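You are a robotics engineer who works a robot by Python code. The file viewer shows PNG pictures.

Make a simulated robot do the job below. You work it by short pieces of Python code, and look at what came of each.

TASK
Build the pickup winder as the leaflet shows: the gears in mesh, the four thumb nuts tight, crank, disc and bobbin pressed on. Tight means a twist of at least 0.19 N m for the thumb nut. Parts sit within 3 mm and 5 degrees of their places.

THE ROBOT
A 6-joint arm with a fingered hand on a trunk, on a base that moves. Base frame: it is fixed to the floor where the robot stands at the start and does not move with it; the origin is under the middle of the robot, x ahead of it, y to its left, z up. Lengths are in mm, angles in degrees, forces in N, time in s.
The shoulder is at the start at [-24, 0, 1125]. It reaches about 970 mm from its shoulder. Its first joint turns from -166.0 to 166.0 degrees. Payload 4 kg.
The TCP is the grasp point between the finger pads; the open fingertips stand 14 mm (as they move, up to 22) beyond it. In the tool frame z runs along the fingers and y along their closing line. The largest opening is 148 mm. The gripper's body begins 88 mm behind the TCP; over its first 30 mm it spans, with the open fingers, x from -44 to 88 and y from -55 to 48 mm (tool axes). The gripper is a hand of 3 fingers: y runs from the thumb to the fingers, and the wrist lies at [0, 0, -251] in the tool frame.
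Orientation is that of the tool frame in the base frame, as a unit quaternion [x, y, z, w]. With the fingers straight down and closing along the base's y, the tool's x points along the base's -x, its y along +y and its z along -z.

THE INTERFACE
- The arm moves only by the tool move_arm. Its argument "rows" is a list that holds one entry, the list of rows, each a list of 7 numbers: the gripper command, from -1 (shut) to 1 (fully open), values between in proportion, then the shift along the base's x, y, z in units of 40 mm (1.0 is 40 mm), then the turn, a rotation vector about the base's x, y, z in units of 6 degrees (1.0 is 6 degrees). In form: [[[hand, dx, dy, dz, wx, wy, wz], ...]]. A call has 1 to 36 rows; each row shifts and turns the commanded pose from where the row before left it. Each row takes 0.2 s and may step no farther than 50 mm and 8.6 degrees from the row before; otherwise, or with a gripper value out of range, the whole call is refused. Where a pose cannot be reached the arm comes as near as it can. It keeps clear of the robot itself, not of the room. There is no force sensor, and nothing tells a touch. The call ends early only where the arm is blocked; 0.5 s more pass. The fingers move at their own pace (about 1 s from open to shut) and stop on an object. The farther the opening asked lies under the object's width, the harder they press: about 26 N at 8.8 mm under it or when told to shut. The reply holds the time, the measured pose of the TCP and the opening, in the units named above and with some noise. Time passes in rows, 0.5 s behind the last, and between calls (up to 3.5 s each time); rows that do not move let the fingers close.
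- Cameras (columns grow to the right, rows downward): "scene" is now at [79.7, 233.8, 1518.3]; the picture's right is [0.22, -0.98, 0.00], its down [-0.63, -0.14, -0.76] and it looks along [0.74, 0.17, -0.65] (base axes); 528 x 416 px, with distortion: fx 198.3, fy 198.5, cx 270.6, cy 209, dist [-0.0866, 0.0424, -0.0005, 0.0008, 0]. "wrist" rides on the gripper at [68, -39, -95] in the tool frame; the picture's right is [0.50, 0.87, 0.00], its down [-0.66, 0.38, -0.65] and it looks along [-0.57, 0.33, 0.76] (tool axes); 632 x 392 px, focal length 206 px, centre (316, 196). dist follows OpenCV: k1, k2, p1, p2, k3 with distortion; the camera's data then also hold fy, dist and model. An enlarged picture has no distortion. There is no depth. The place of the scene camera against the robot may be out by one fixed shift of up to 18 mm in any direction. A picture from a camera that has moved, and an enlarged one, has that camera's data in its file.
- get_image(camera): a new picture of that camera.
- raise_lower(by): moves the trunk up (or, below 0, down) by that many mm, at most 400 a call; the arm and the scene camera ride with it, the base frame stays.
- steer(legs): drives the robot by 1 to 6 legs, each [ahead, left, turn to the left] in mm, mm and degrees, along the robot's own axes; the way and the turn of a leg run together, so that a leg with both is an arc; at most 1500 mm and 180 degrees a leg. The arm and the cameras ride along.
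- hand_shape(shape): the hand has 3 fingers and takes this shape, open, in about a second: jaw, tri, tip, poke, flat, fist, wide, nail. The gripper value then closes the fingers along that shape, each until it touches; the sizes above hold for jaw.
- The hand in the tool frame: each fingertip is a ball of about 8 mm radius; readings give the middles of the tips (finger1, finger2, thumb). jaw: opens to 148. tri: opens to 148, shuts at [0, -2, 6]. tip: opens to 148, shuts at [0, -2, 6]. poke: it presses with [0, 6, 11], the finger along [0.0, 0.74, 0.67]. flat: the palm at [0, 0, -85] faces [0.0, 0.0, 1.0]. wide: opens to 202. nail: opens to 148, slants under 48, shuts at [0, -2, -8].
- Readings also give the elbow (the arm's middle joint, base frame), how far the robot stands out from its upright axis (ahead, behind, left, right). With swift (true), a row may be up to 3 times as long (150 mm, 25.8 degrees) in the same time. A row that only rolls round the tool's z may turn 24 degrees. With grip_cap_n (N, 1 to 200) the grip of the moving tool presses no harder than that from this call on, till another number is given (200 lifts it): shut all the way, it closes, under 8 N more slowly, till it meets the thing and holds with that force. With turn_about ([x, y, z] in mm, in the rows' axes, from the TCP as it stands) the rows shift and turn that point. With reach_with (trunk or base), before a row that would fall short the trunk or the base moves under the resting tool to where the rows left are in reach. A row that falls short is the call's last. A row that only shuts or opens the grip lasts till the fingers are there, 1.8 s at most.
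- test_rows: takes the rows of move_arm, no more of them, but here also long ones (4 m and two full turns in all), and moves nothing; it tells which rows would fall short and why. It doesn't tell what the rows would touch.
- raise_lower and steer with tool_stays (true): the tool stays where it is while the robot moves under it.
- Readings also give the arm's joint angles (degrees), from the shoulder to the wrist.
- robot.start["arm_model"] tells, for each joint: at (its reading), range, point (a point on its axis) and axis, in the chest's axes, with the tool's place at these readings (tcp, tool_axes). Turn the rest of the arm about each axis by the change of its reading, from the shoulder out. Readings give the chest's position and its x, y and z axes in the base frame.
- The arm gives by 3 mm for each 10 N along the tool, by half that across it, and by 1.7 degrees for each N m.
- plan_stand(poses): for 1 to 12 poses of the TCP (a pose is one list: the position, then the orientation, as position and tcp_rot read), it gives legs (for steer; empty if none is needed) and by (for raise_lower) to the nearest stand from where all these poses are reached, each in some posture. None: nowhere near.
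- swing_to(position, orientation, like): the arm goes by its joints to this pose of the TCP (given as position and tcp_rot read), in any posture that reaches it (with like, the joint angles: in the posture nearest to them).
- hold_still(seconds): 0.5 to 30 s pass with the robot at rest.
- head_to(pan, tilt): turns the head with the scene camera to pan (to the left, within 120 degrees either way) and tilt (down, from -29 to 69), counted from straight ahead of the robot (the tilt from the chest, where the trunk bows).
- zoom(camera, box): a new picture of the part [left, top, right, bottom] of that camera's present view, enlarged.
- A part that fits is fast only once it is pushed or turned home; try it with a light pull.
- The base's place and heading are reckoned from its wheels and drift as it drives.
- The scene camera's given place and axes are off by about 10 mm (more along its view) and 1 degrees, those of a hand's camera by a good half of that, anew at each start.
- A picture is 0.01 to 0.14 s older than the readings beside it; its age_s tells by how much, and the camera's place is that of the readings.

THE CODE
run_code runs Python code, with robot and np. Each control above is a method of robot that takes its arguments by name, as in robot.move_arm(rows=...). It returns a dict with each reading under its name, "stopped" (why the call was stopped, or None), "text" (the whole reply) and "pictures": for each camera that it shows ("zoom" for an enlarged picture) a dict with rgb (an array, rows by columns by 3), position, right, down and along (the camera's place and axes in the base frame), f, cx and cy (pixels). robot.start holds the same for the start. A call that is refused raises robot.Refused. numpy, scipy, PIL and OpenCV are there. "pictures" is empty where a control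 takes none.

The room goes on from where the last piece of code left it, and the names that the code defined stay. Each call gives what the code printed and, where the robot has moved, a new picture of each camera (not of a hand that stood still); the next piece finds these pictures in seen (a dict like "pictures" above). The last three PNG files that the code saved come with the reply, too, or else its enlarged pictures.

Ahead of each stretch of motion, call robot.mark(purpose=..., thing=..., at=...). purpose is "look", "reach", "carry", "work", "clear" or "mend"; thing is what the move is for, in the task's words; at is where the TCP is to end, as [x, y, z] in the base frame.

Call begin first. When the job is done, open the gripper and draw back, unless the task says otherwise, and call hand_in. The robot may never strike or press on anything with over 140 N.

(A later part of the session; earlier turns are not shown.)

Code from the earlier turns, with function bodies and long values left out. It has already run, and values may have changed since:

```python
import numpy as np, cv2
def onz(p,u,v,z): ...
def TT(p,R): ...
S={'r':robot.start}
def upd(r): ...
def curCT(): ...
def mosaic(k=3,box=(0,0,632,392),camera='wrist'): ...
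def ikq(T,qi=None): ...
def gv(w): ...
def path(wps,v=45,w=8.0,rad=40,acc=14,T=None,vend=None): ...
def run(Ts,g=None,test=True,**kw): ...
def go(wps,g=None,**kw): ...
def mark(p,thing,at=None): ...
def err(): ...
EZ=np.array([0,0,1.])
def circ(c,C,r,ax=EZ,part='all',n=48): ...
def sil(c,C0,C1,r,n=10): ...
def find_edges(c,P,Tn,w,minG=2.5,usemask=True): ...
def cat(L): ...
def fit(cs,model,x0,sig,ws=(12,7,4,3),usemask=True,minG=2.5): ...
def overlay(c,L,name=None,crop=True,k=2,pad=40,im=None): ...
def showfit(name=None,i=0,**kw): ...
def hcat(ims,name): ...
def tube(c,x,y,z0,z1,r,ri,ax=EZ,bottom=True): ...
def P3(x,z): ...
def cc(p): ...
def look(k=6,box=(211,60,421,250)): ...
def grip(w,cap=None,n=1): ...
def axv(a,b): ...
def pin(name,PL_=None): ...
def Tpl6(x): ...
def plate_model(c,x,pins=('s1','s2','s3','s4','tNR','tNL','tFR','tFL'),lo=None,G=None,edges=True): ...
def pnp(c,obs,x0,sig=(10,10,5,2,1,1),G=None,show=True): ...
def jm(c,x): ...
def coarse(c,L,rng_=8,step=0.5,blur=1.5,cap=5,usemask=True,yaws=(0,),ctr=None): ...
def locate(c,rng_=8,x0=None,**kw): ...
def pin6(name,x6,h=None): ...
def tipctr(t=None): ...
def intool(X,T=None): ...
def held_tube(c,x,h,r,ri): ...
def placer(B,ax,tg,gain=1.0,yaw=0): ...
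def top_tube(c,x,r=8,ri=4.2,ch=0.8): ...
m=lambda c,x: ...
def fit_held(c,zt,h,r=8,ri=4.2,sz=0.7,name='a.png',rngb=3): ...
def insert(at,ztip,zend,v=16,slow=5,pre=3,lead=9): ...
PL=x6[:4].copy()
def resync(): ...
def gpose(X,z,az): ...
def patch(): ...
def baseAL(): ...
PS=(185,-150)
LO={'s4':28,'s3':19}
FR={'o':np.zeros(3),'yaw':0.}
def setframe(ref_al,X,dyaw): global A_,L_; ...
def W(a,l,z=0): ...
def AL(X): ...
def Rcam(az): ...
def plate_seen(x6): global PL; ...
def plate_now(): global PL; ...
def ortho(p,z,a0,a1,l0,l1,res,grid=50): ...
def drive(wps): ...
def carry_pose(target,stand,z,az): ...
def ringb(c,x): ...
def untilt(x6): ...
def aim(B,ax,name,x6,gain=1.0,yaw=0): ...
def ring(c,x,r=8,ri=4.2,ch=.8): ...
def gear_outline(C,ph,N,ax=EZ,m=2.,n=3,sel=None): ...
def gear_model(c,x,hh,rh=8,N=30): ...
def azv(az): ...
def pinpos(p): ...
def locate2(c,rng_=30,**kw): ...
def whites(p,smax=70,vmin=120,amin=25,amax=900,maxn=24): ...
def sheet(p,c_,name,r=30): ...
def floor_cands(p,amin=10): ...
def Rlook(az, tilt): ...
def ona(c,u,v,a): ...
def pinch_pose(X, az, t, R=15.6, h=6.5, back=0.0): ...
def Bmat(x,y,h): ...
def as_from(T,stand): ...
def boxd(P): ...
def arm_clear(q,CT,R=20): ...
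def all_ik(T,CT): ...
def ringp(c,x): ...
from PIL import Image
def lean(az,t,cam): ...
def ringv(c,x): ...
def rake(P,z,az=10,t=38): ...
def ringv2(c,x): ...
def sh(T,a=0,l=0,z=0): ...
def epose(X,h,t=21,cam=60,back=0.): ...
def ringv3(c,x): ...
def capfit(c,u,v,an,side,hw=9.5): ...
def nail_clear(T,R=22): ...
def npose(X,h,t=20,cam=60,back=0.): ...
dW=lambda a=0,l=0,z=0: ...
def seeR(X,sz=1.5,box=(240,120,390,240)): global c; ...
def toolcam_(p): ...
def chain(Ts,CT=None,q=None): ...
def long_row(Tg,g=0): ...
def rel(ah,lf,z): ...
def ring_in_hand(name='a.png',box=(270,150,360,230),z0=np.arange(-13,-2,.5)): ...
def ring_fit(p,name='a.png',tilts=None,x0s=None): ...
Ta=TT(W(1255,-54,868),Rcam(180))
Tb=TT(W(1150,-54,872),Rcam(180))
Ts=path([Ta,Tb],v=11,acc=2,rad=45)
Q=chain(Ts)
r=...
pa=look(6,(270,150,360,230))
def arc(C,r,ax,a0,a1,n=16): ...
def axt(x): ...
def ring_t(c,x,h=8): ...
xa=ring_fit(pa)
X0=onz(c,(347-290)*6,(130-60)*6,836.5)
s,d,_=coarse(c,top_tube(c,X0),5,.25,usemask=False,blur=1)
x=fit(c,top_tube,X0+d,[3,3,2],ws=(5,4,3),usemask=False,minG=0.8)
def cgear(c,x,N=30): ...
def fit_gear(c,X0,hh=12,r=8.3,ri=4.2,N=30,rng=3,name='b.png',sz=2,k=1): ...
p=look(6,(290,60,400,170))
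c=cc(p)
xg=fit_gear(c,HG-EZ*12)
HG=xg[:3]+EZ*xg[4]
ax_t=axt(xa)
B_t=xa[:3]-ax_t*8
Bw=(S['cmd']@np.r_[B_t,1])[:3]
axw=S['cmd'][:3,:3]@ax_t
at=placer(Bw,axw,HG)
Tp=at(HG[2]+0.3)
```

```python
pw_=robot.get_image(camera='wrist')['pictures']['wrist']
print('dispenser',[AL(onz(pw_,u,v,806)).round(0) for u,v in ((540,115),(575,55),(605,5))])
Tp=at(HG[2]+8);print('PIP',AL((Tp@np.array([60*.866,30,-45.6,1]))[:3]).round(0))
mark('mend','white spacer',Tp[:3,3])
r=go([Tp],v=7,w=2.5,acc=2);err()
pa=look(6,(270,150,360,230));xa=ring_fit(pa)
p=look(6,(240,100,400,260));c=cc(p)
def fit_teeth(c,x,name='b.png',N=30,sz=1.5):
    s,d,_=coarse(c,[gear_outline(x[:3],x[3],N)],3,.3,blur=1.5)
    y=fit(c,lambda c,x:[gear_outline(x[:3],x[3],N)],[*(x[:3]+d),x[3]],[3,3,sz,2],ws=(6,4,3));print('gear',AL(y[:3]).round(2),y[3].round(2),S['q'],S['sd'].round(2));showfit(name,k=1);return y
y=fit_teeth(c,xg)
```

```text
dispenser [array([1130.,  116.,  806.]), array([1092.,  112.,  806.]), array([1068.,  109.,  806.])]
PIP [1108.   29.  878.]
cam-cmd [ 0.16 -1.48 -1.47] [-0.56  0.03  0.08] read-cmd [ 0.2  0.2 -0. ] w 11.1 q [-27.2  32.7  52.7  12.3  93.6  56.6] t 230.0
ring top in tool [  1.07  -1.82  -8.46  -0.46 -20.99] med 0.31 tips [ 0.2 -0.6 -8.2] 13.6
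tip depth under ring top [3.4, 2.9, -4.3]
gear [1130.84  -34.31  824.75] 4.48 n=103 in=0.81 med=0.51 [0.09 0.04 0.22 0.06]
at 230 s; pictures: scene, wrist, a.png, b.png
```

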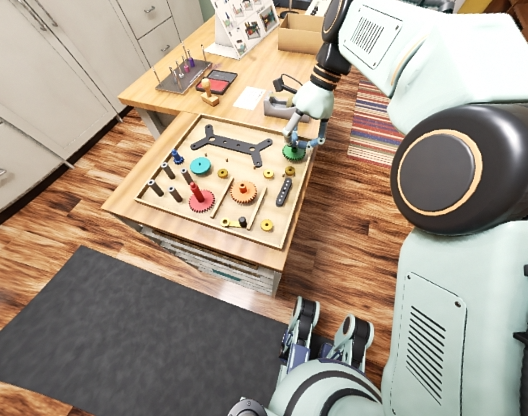

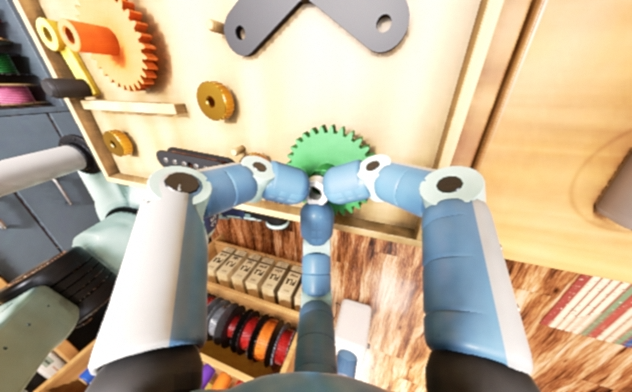

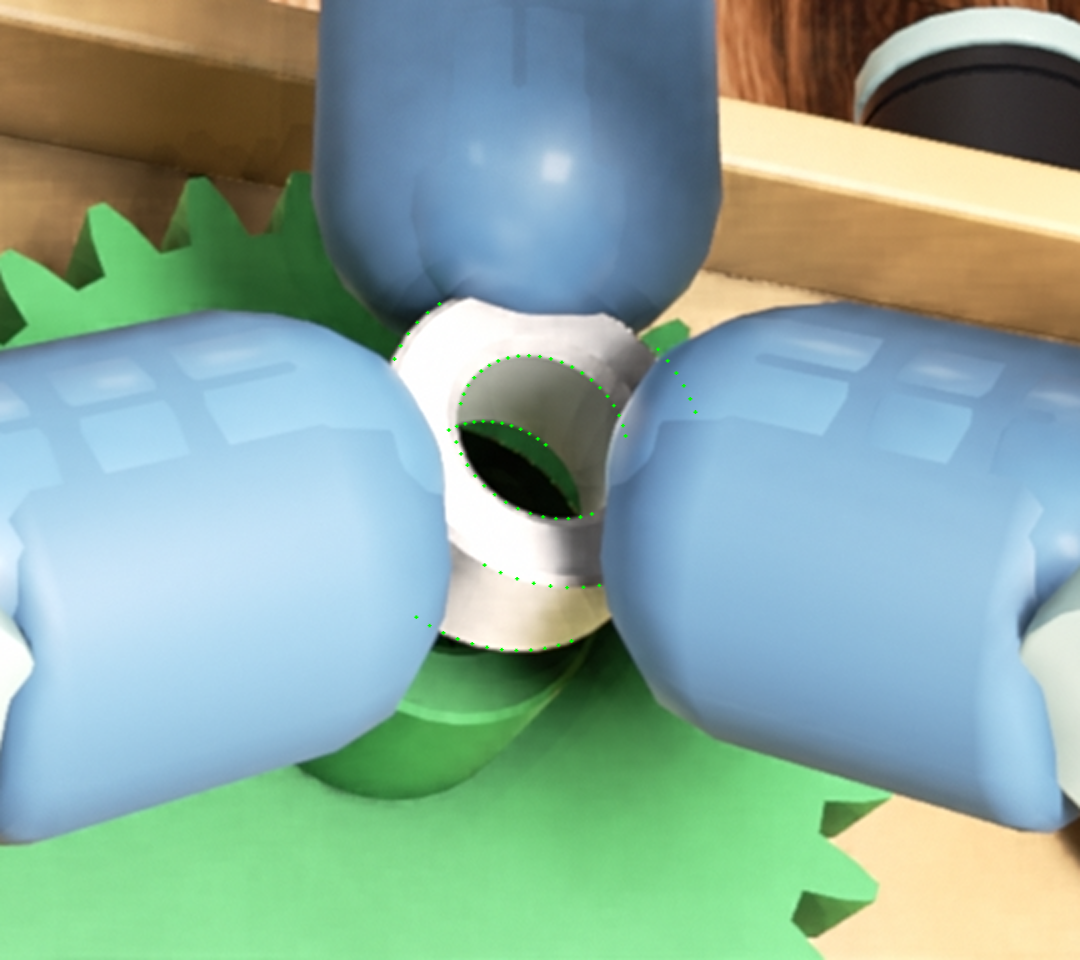

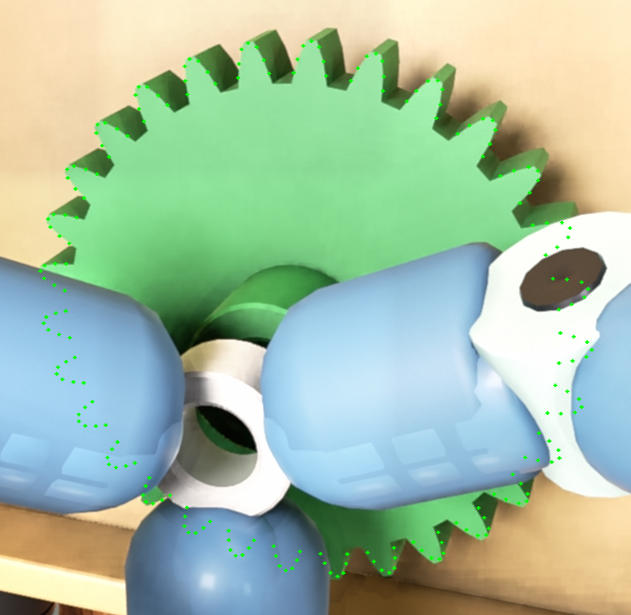

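```python
HG=y[:3]+EZ*xg[4]
ax_t=axt(xa);B_t=xa[:3]-ax_t*8
Bw=(S['cmd']@np.r_[B_t,1])[:3];axw=S['cmd'][:3,:3]@ax_t
at=placer(Bw,axw,HG);Tp=at(HG[2]-0.2)
r=go([Tp],v=3,acc=1.5)
r=run([Tp,Tp,Tp],[gv(14),gv(20),gv(27)]);print(r['fingertips'])
Th=gpose(HG,HG[2]+20,180)
r=go([sh(Tp,0,0,12),Th],v=12,w=5,rad=5);err()
x=seeR(HG,2,(240,100,390,240));print('off hub',(x-HG).round(1))
```

```text
[[18.6, 10.9, -7.8], [-18.3, 11.4, -8.7], [0.6, -21.3, -7.9]]
cam-cmd [ 0.27  0.69 -0.89] [-0.38  0.32 -0.06] read-cmd [ 0.9 -0.2 -0.2] w 26.6 q [-35.9  23.6  65.6  -8.   79.5  66.6] t 234.0
ring [1130.388  -35.044  838.975] n=80 in=0.93 med=0.35 [0.14 0.07 0.25] in tool [ 0.3 -0.1 14.8]
[1120.   -16.4  865.6]
[1152.9  -35.1  865.7]
[1119.5  -53.3  865.7]
off hub [-0.1 -0.9  1.2]
at 234 s; pictures: scene, wrist, a.png
```

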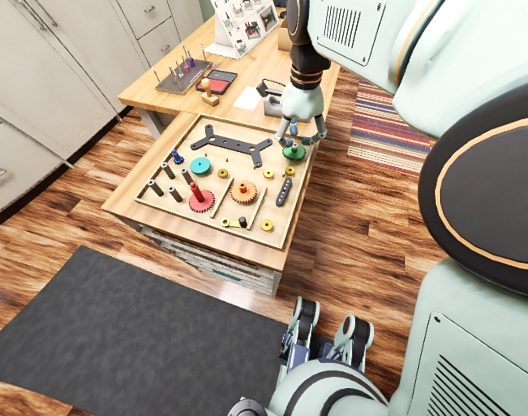

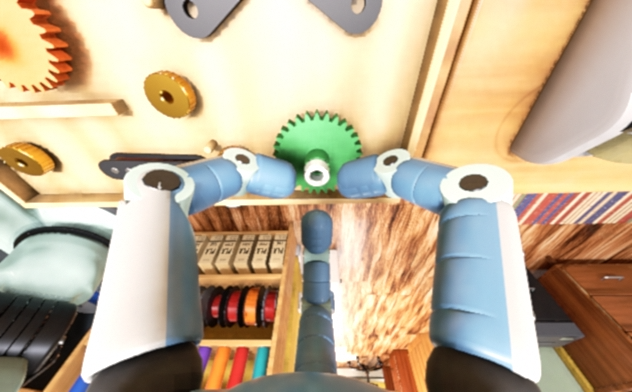

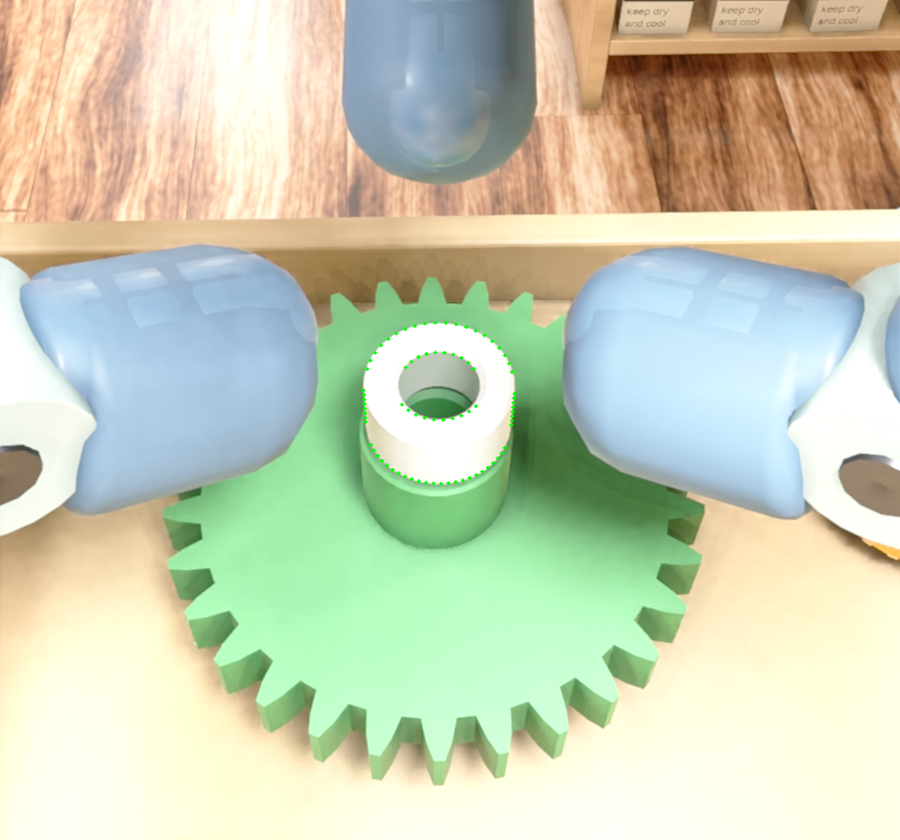

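```python
XR=x.copy()
r=upd(robot.raise_lower(by=270,tool_stays=True));print(r['text']);err()
```

```text
time_s: 238.7
position: [1007.1, 460.9, 857.2]
tcp_rot: [0.02, 1.0, -0.003, -0.002]
width: 26.6
shape: nail
fingertips: [[18.6, 10.9, -7.8], [-19.2, 11.2, -7.9], [0.6, -21.3, -7.9]]
joint angles: [-31.1, 46.8, 0.0, 78.6, -4.9, 48.0, 64.2]
elbow: [1258.2, 328.6, 1312.9]
trunk travel left (down, up): [-273.0, 44.0]
robot x, y, heading: [1513.2, 171.0, 117.8]
stands out: [561.0, 281.0, 421.0, 260.0]
chest position: [1539.8, 120.6, 1124.7]
chest axes: [[-0.4615, 0.8765, -0.1367], [-0.8848, -0.4659, 0.0], [-0.0637, 0.121, 0.9906]]
head pan, tilt: [19.9, 62.0]
cam-cmd [ 0.7   0.66 -1.37] [-0.41  0.12 -0.04] read-cmd [-1.1 -0.  -0.6] w 26.6 q [-31.1  46.8  78.6  -4.9  48.   64.2] t 238.7
at 239 s; pictures: scene, wrist
```

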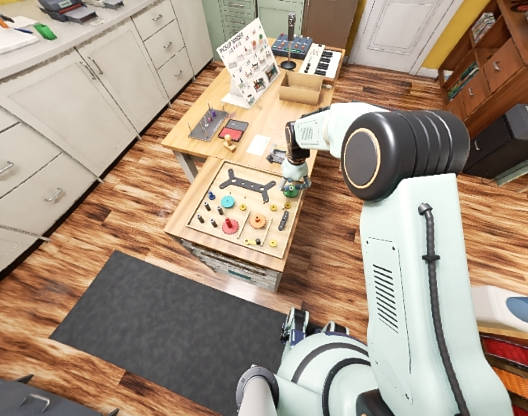

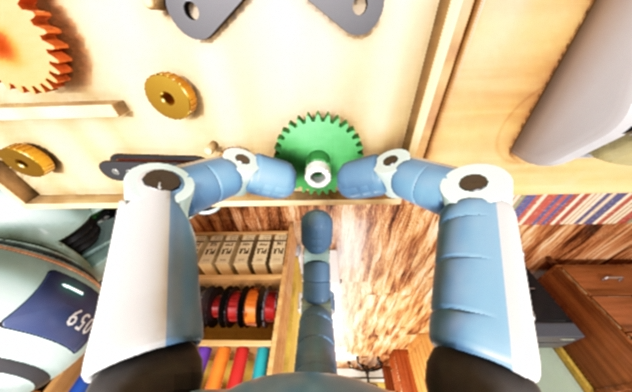

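```python
x=seeR(XR,2,(240,100,390,240));XR=x.copy()
Tg=gpose(XR,XR[2]+3.9-8.2,180);mark('reach','white spacer',Tg[:3,3])
r=go([Tg],v=8);x=seeR(XR,2);print('ring vs cmd',(x-XR).round(1))
assert np.linalg.norm(intool(x+EZ*4)-[0,0,-8.2])<2.0
r=grip(None,5)
mark('carry','white spacer')
r=go([sh(S['cmd'],0,0,16)],v=6,acc=3)
pa=look(6,(270,150,360,230));xa=ring_fit(pa)
```

```text
ring [1130.933  -34.328  839.859] n=80 in=0.93 med=0.37 [0.14 0.08 0.24] in tool [ 0.2  0.8 13.9]
[1120.   -16.4  865.6]
[1152.9  -35.1  865.7]
[1119.5  -53.3  865.7]
ring [1130.211  -35.406  839.409] n=80 in=0.81 med=0.34 [0.12 0.06 0.17] in tool [ 0.4 -0.5 -7.8]
[1120.1  -16.4  843.4]
[1153.   -35.1  843.5]
[1119.6  -53.3  843.5]
ring vs cmd [-0.1 -1.3 -0.5]
w 13.2 [[11.9, 6.5, -9.9], [-10.5, 5.1, -8.7], [-0.6, -15.3, -9.7]] t 241.0
ring top in tool [  2.6   -2.04 -10.79  20.11 -12.06] med 0.38 tips [ 1.2 -1.8 -9.4] 13.6
tip depth under ring top [-0.5, 7.5, -0.5]
at 242 s; pictures: scene, wrist, a.png
```

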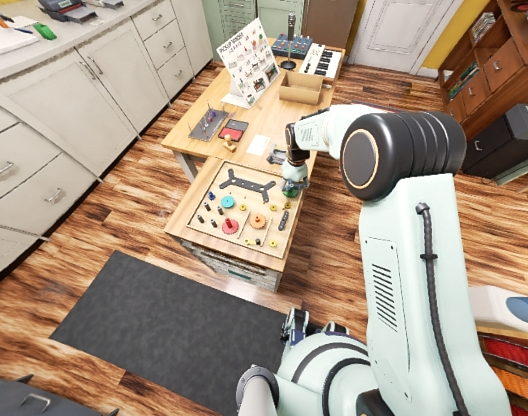

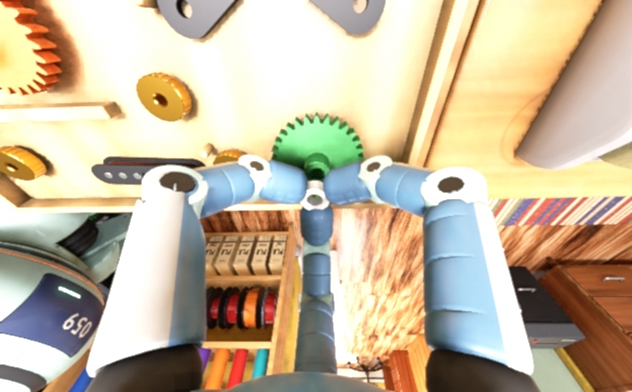

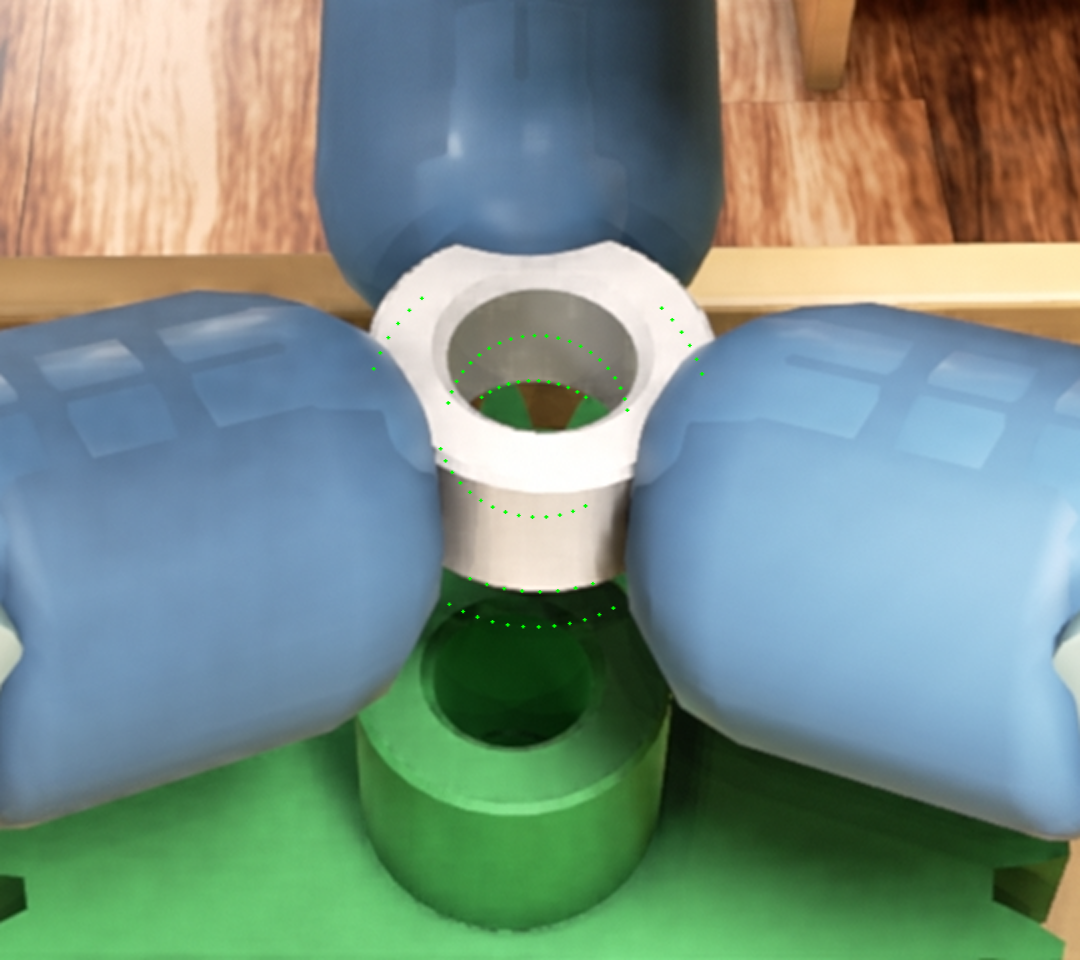

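```python
def ring_fit(p,name='a.png',x0=None):
    ct=toolcam_(p);o=tipctr(p['tips'])[0];res=[]
    for tx in (-16,-8,0,8,16):
        for ty in (-16,-8,0,8,16):
            for z in np.arange(-16,-6,1.5):
                x0=np.r_[o[0]+3*np.sin(np.radians(tx)),o[1]+3*np.sin(np.radians(ty)),z,tx,ty];s,d,_=coarse(ct,ring_t(ct,x0),1.,.25,usemask=False,blur=1);x0[:3]+=d
                res.append((s,x0))
    res.sort(key=lambda t:-t[0]);out=[]
    for s,x0 in res[:4]:
        x=fit(ct,ring_t,x0,[.3,.3,2,8,8],ws=(5,4,3),usemask=False,minG=0.6);out.append((float(S['q'].split('med=')[1]),x))
    out.sort(key=lambda t:t[0]);x=out[0][1];print('ring top in tool',x.round(2),'med',out[0][0],'tips',o.round(1),round(tipctr(p['tips'])[1],1))
    print('tip depth under ring top',[round(float(-(t-x[:3])@axt(x)),1) for t in p['tips']])
    im=overlay(ct,ring_t(ct,x),None,k=2,crop=False)[::-1,::-1];Image.fromarray(im).save(name);return x
xa=ring_fit(pa)
b=S['r']['robot x, y, heading']
Tc_=TT(rel(446,308,925),Rcam(180));print(AL(Tc_[:3,3]))
mark('carry','white spacer',Tc_[:3,3])
r=go([sh(S['cmd'],0,-4,45),Tc_],v=11,acc=3,rad=30)
pb=look(6,(270,150,360,230));xb=ring_fit(pb,'b.png')
```

```text
ring top in tool [  1.13  -1.48 -13.84  -0.19  -1.81] med 0.38 tips [ 1.2 -1.8 -9.4] 13.6
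tip depth under ring top [4.2, 5.3, 3.7]
[1134.24   -81.121  925.   ]
ring top in tool [  0.63  -1.56 -13.11   0.74  -1.1 ] med 0.3 tips [-0.  -1.1 -9.2] 14.2
tip depth under ring top [3.2, 5.4, 3.2]
at 245 s; pictures: scene, wrist, a.png, b.png
```

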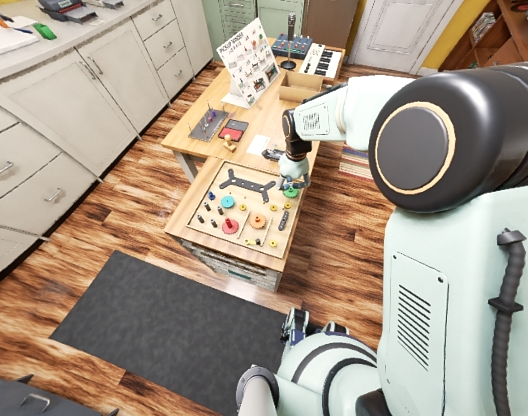

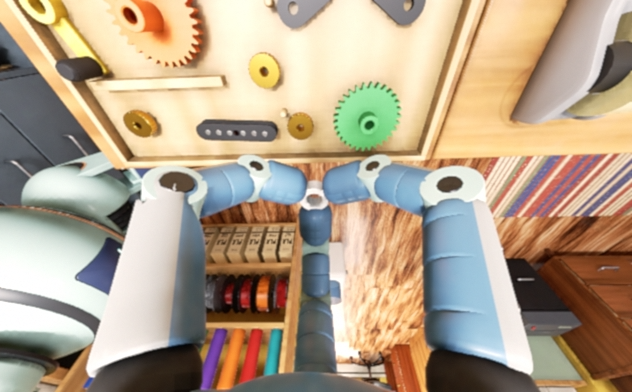

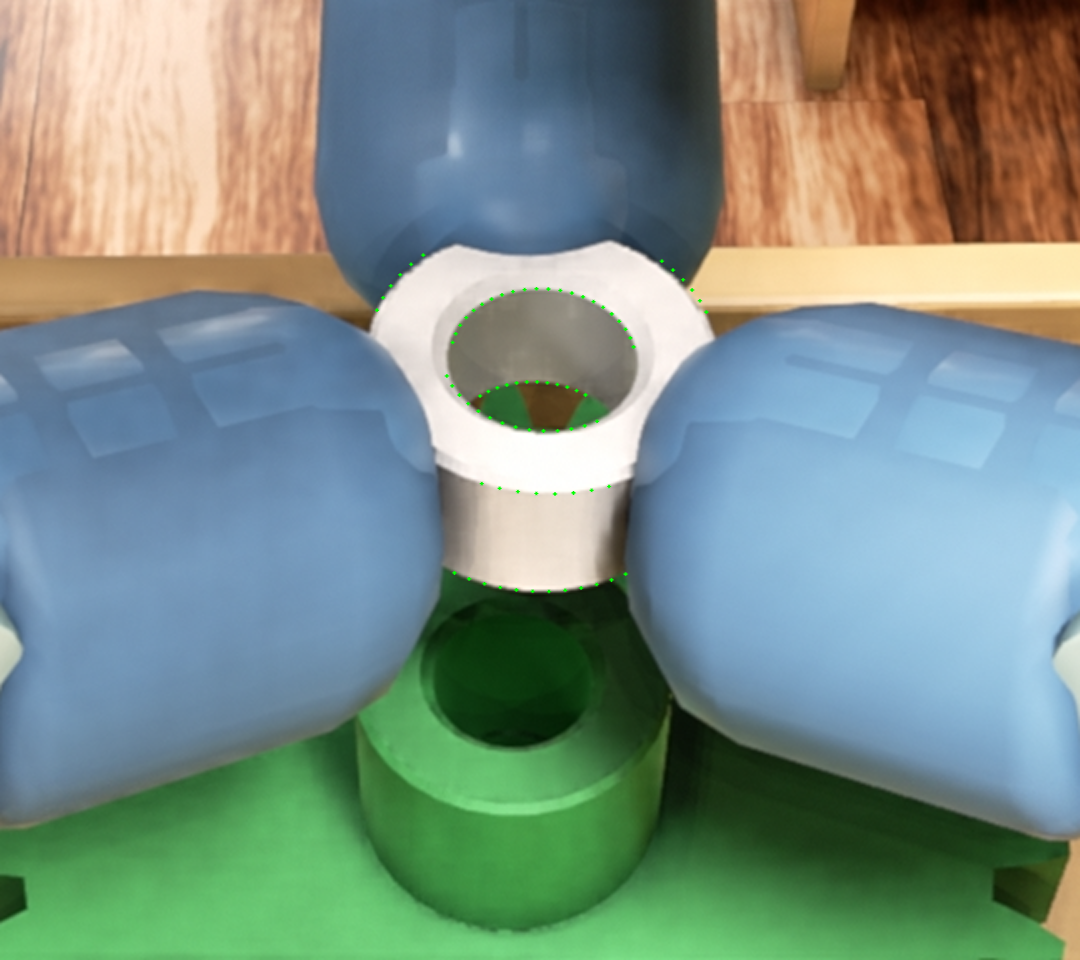

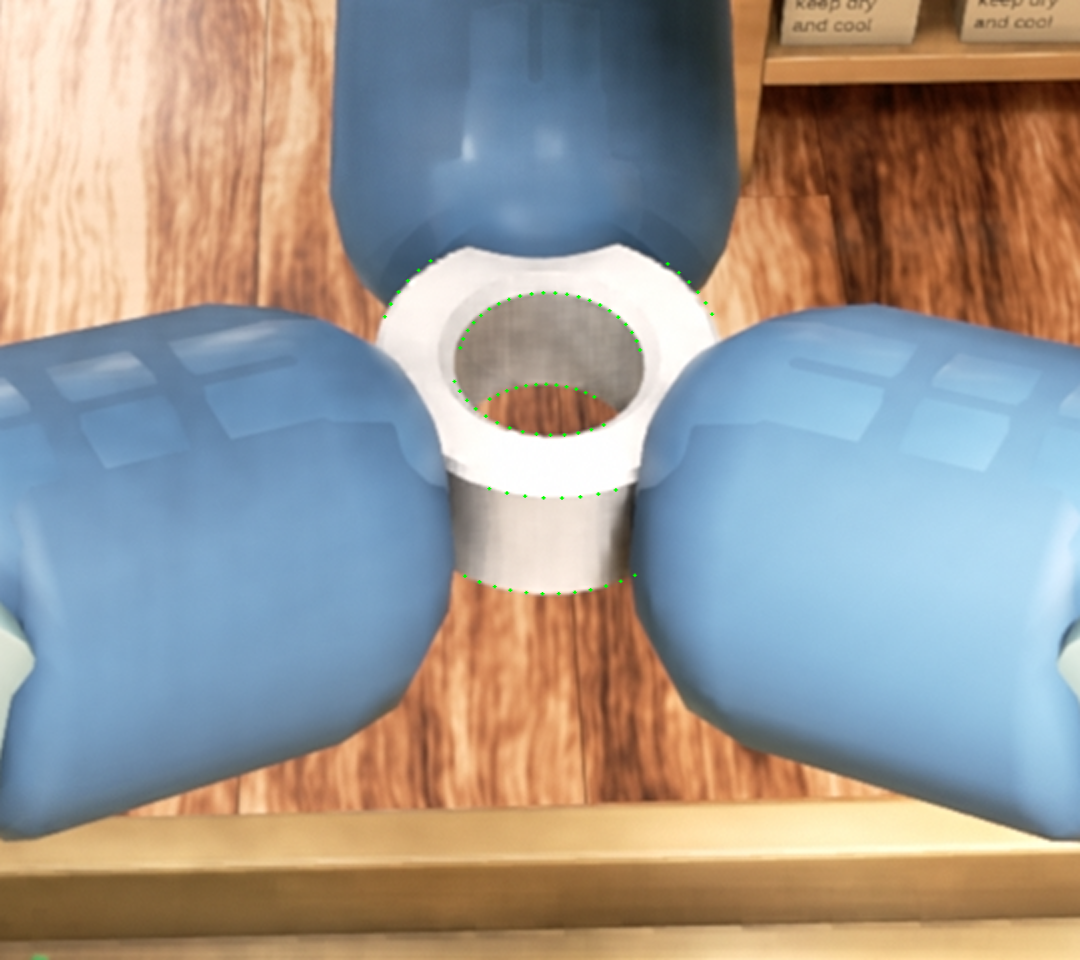

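```python
mark('carry','white spacer',W(631,158,925))
r=drive([(1385,-675),(700,-655)])
pb=look(6,(270,150,360,230));xb=ring_fit(pb,'b.png')
```

```text
base [ 707.  -655.1] -0.1 tcp [1155.3 -344.   925. ] t 252.2
ring top in tool [  1.01  -1.5  -13.04  -0.46  -1.13] med 0.57 tips [ 0.3 -1.8 -9. ] 13.5
tip depth under ring top [3.9, 5.3, 3.1]
at 252 s; pictures: scene, wrist, b.png
```

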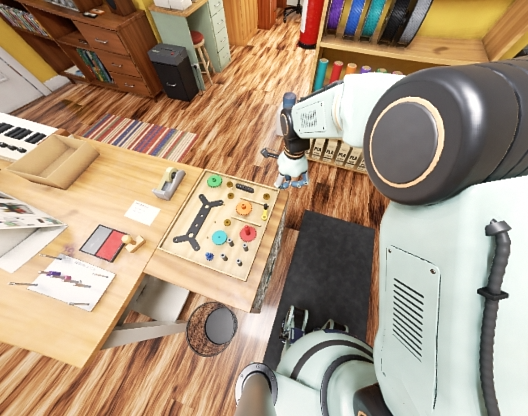

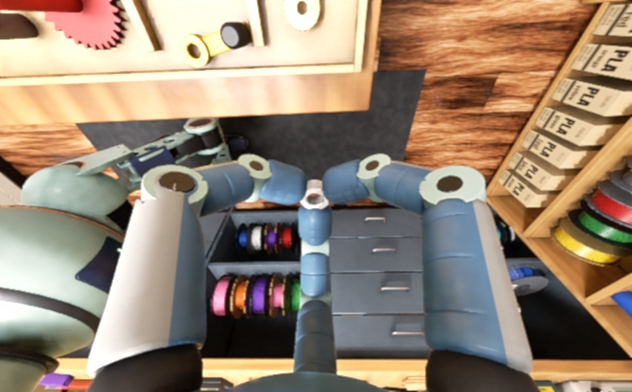

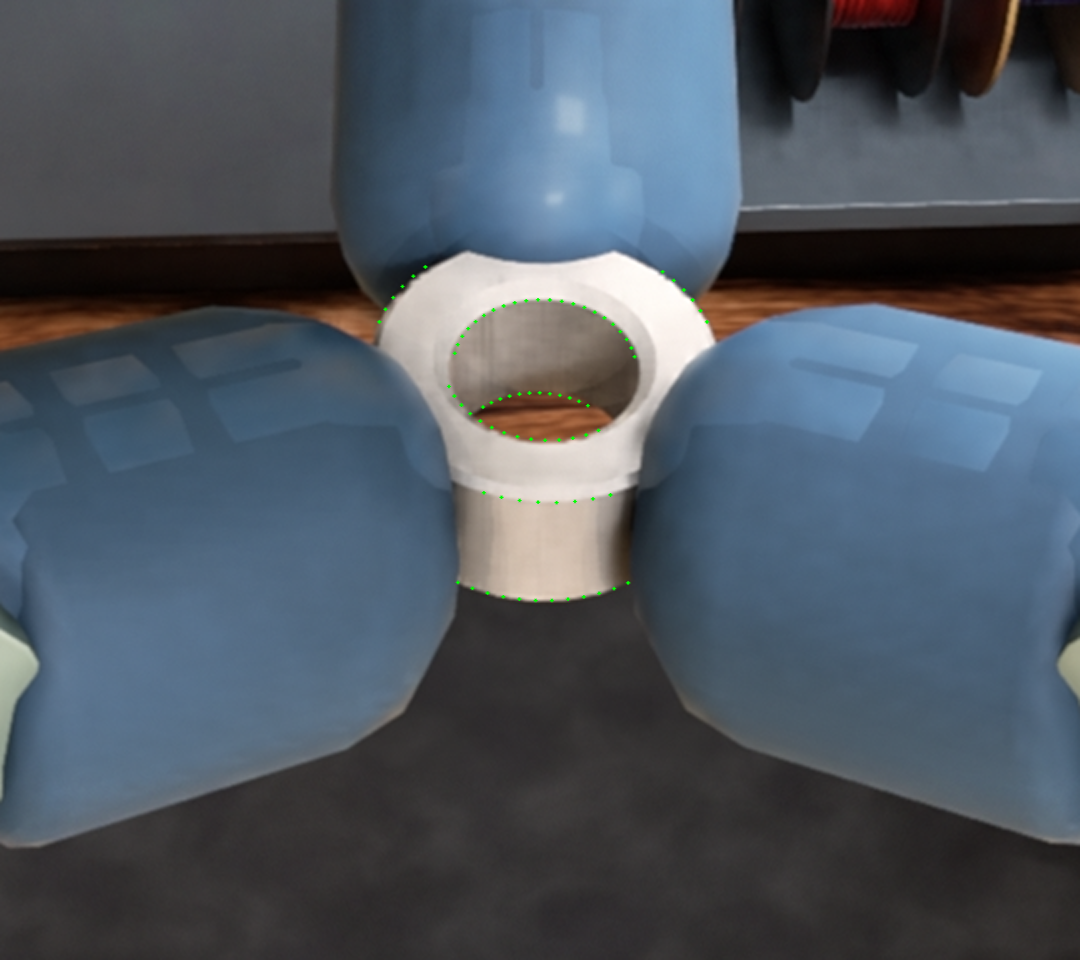

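```python
ps=mosaic(4,(0,150,300,340),'scene')
o=ortho(ps,812,440,1230,-400,400,0.8,50);Image.fromarray(o).save('o.png');print(AL(PL[:3]),FR['yaw'])
```

```text
[630.9 221.2 813.5] 3.1453947320928464
at 252 s; pictures: o.png
```

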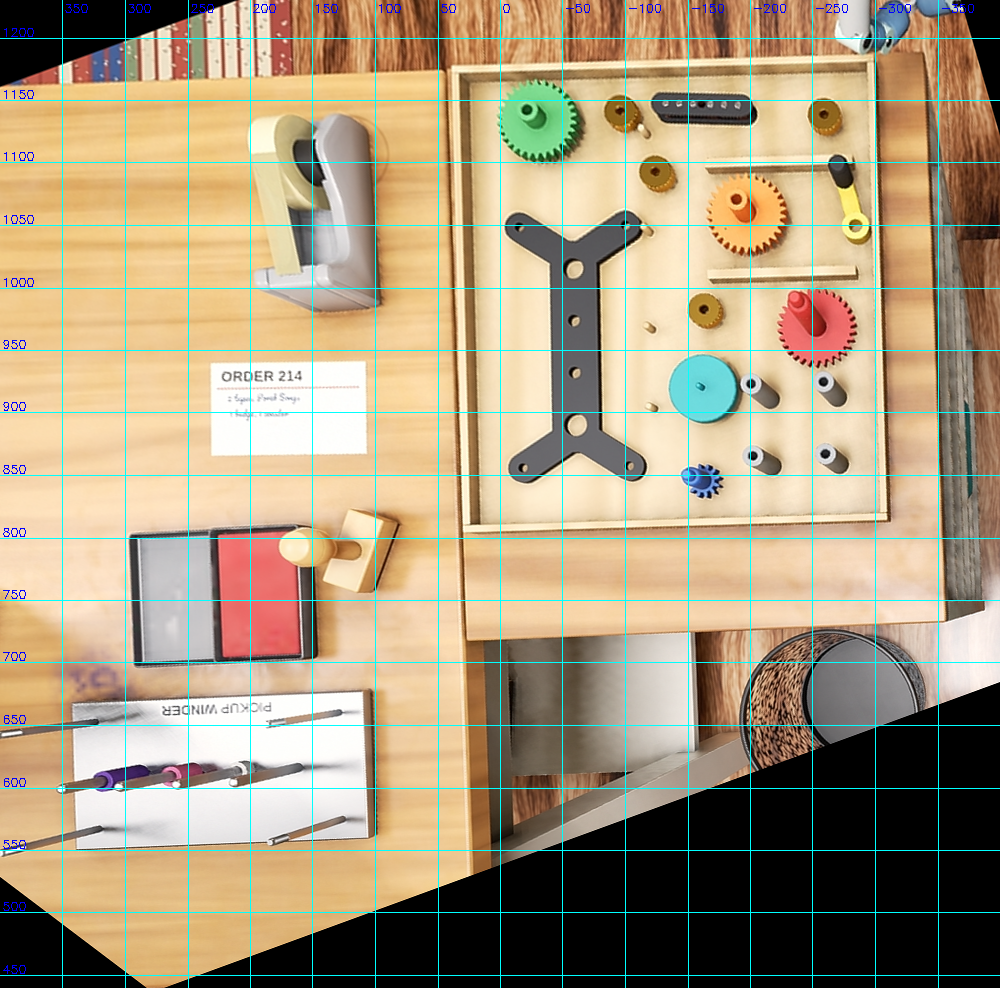

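```python
plate_seen(np.r_[W(615,222,813.5),PL[3]+1.8,0,0])
r=drive([(160,-600),PS])
pb=look(6,(270,150,360,230));xb=ring_fit(pb,'b.png')
p=look(6,(140,0,500,250));c=cc(p);x6=locate2(c,lo=LO);showfit('a.png',k=1);plate_seen(x6)
print(AL(S['cmd'][:3,3]),AL(pin6('s1',x6)))
```

```text
base [ 187.8 -150.5] -0.8 tcp [638.2 151.6 925. ] t 259.3
ring top in tool [  0.56  -1.53 -12.77  -0.91  -0.85] med 0.38 tips [ 0.3 -1.9 -9.1] 13.5
tip depth under ring top [3.6, 4.6, 2.8]
plate [627.65 229.26 813.68] [30.74 -0.17  0.02] n=219 in=0.85 med=0.31
[640.84  143.486 925.   ] [631.737 158.368 869.863]
at 259 s; pictures: scene, wrist, b.png, a.png
```

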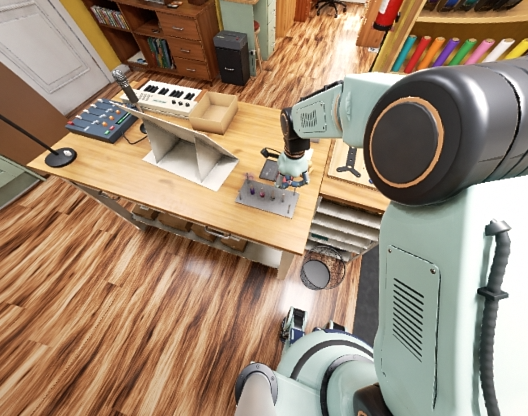

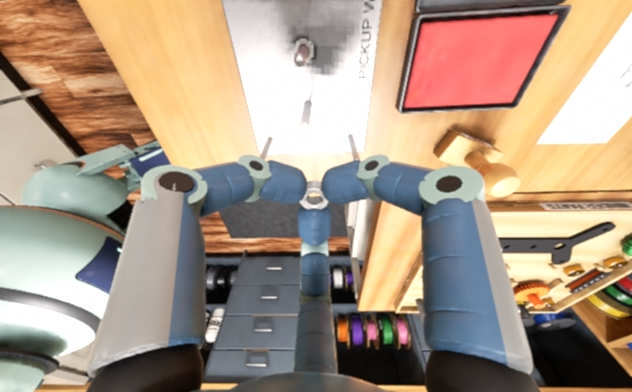

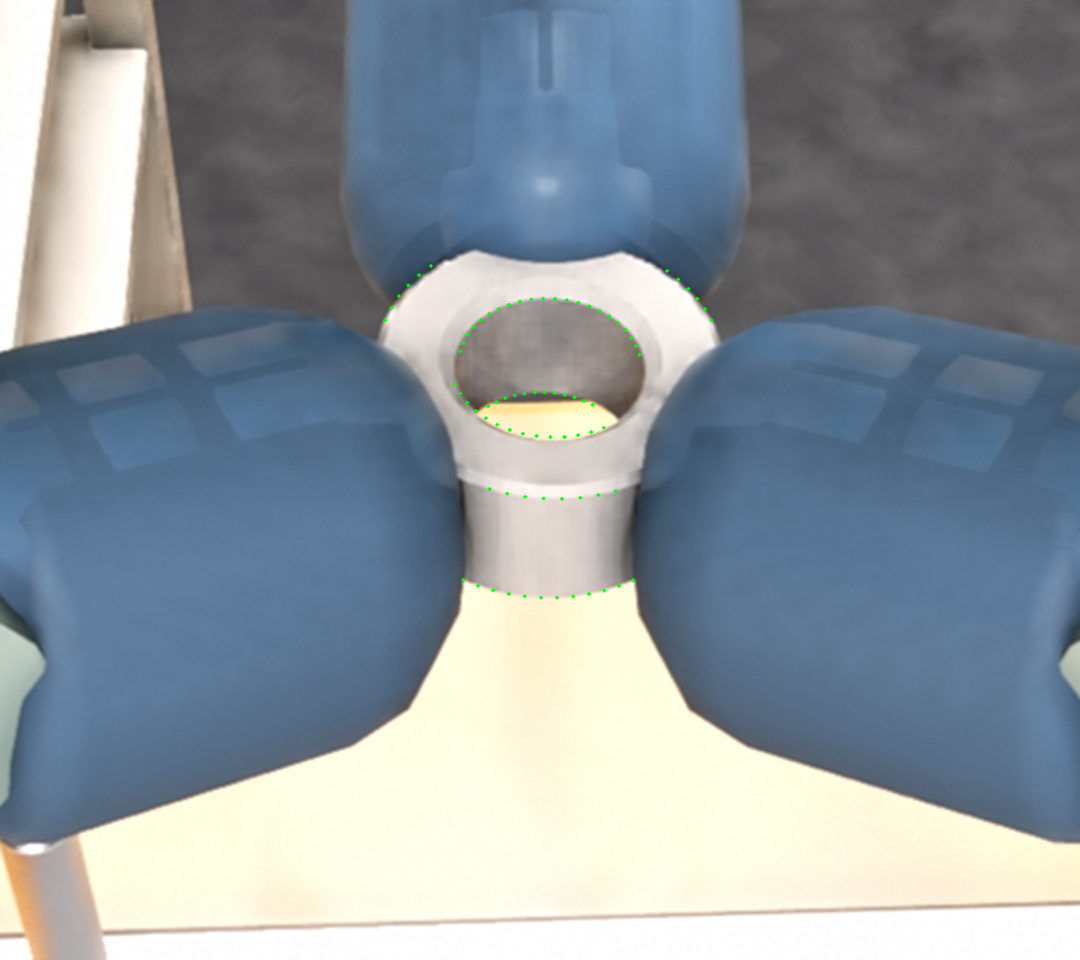

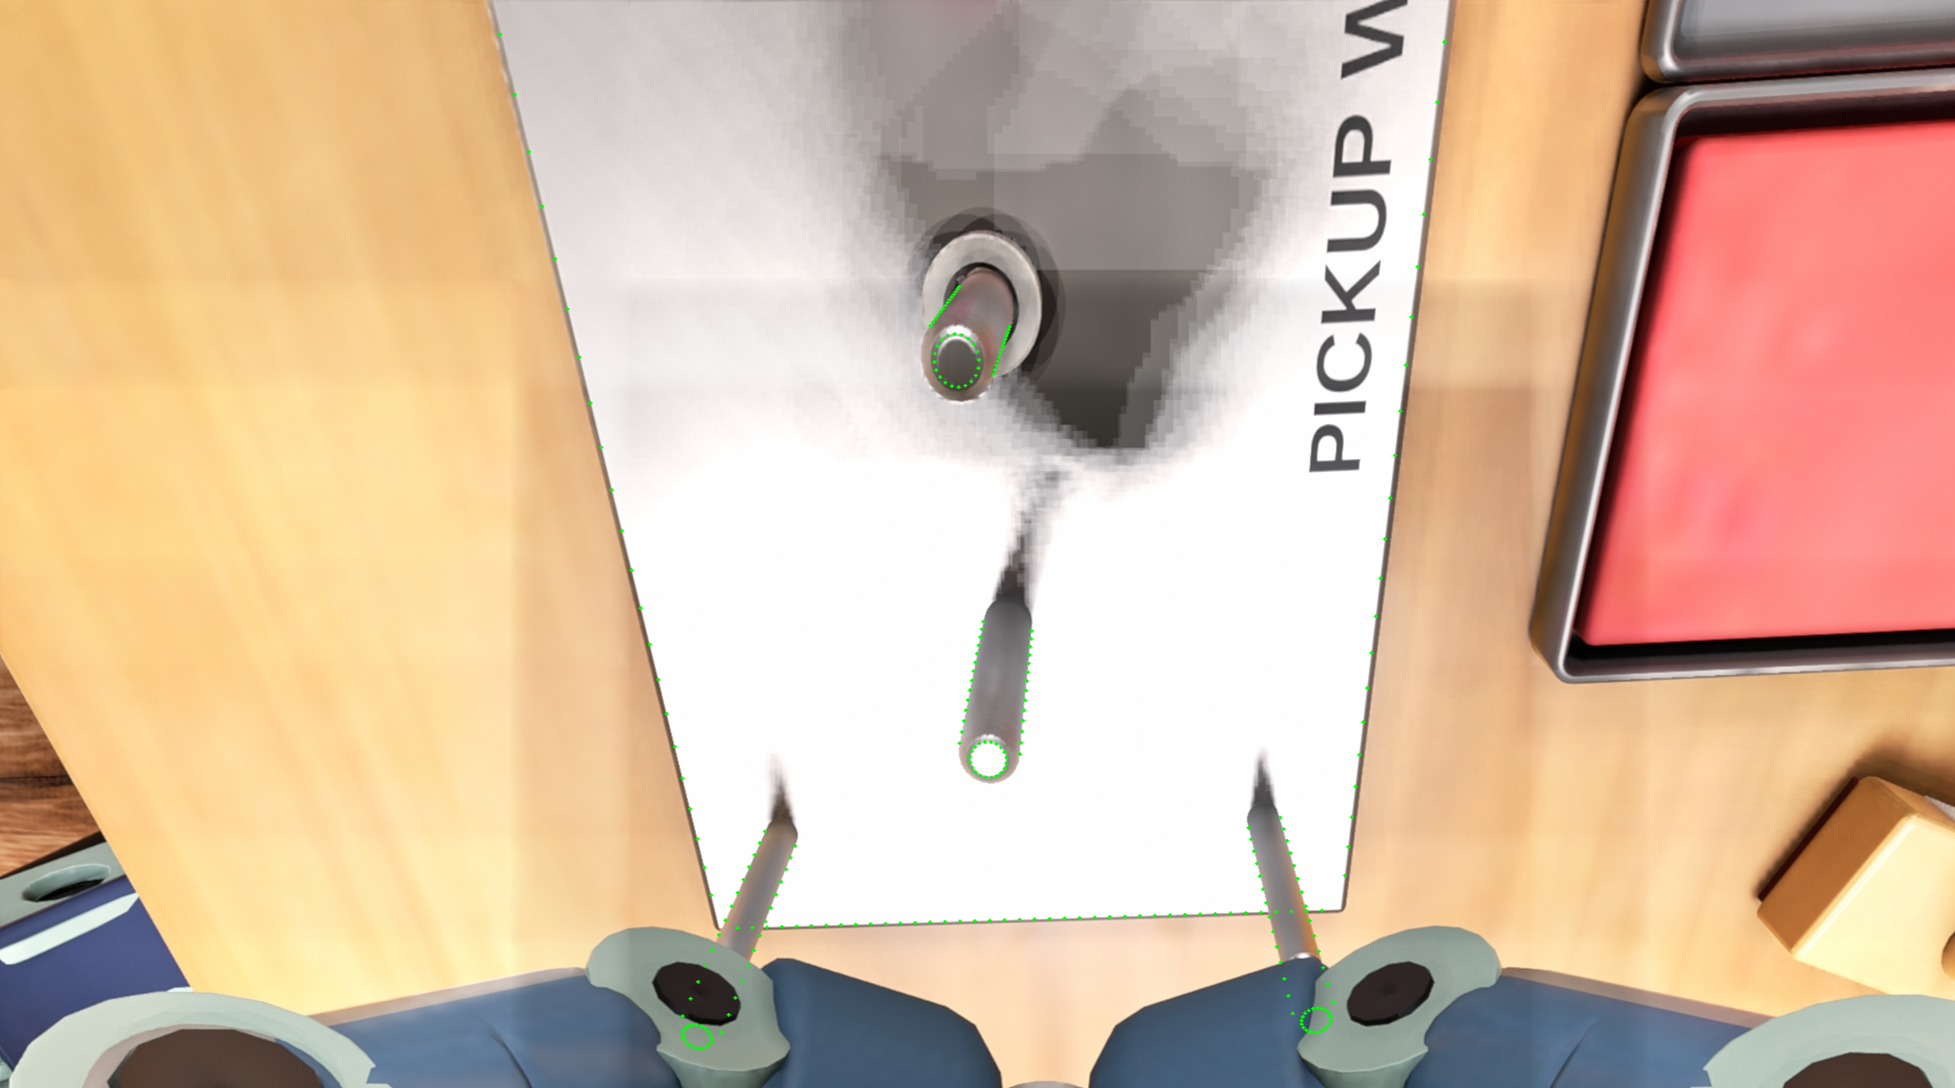

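```python
def held_world(x,h=8):
    a_=axt(x);return (S['cmd']@np.r_[x[:3]-a_*h,1])[:3],S['cmd'][:3,:3]@a_
B,ax=held_world(xb);at,tg=aim(B,ax,'s1',x6,1.0,yaw=2);zt=pin6('s1',x6)[2]
mark('carry','white spacer',at(zt-50)[:3,3])
r=go([at(zt+14)],v=11,acc=3);err()
pb=look(6,(270,150,360,230));xb=ring_fit(pb,'b.png')
p=look(6,(170,0,470,230));c=cc(p);x6=locate(c,4,lo=LO);showfit('a.png',k=1)
B,ax=held_world(xb);at,tg=aim(B,ax,'s1',x6);print('off',(tg-B).round(2),ax.round(3))
```

```text
cam-cmd [-0.37  0.84 -2.25] [ 0.19 -0.04 -0.28] read-cmd [1.4 1.6 0.5] w 13.5 q [-35.1  40.5  88.2  -6.   46.2  67.4] t 261.0
ring top in tool [  0.78  -1.34 -12.71   1.32  -1.55] med 0.42 tips [ 0.6 -1.7 -9.2] 13.6
tip depth under ring top [4.1, 3.9, 2.7]
plate [630.09 221.37 813.76] [31.12 -0.04  0.22] n=139 in=0.68 med=0.37
off [ -0.37  -0.09 -14.01] [-0.014  0.041  0.999]
at 261 s; pictures: scene, wrist, b.png, a.png
```

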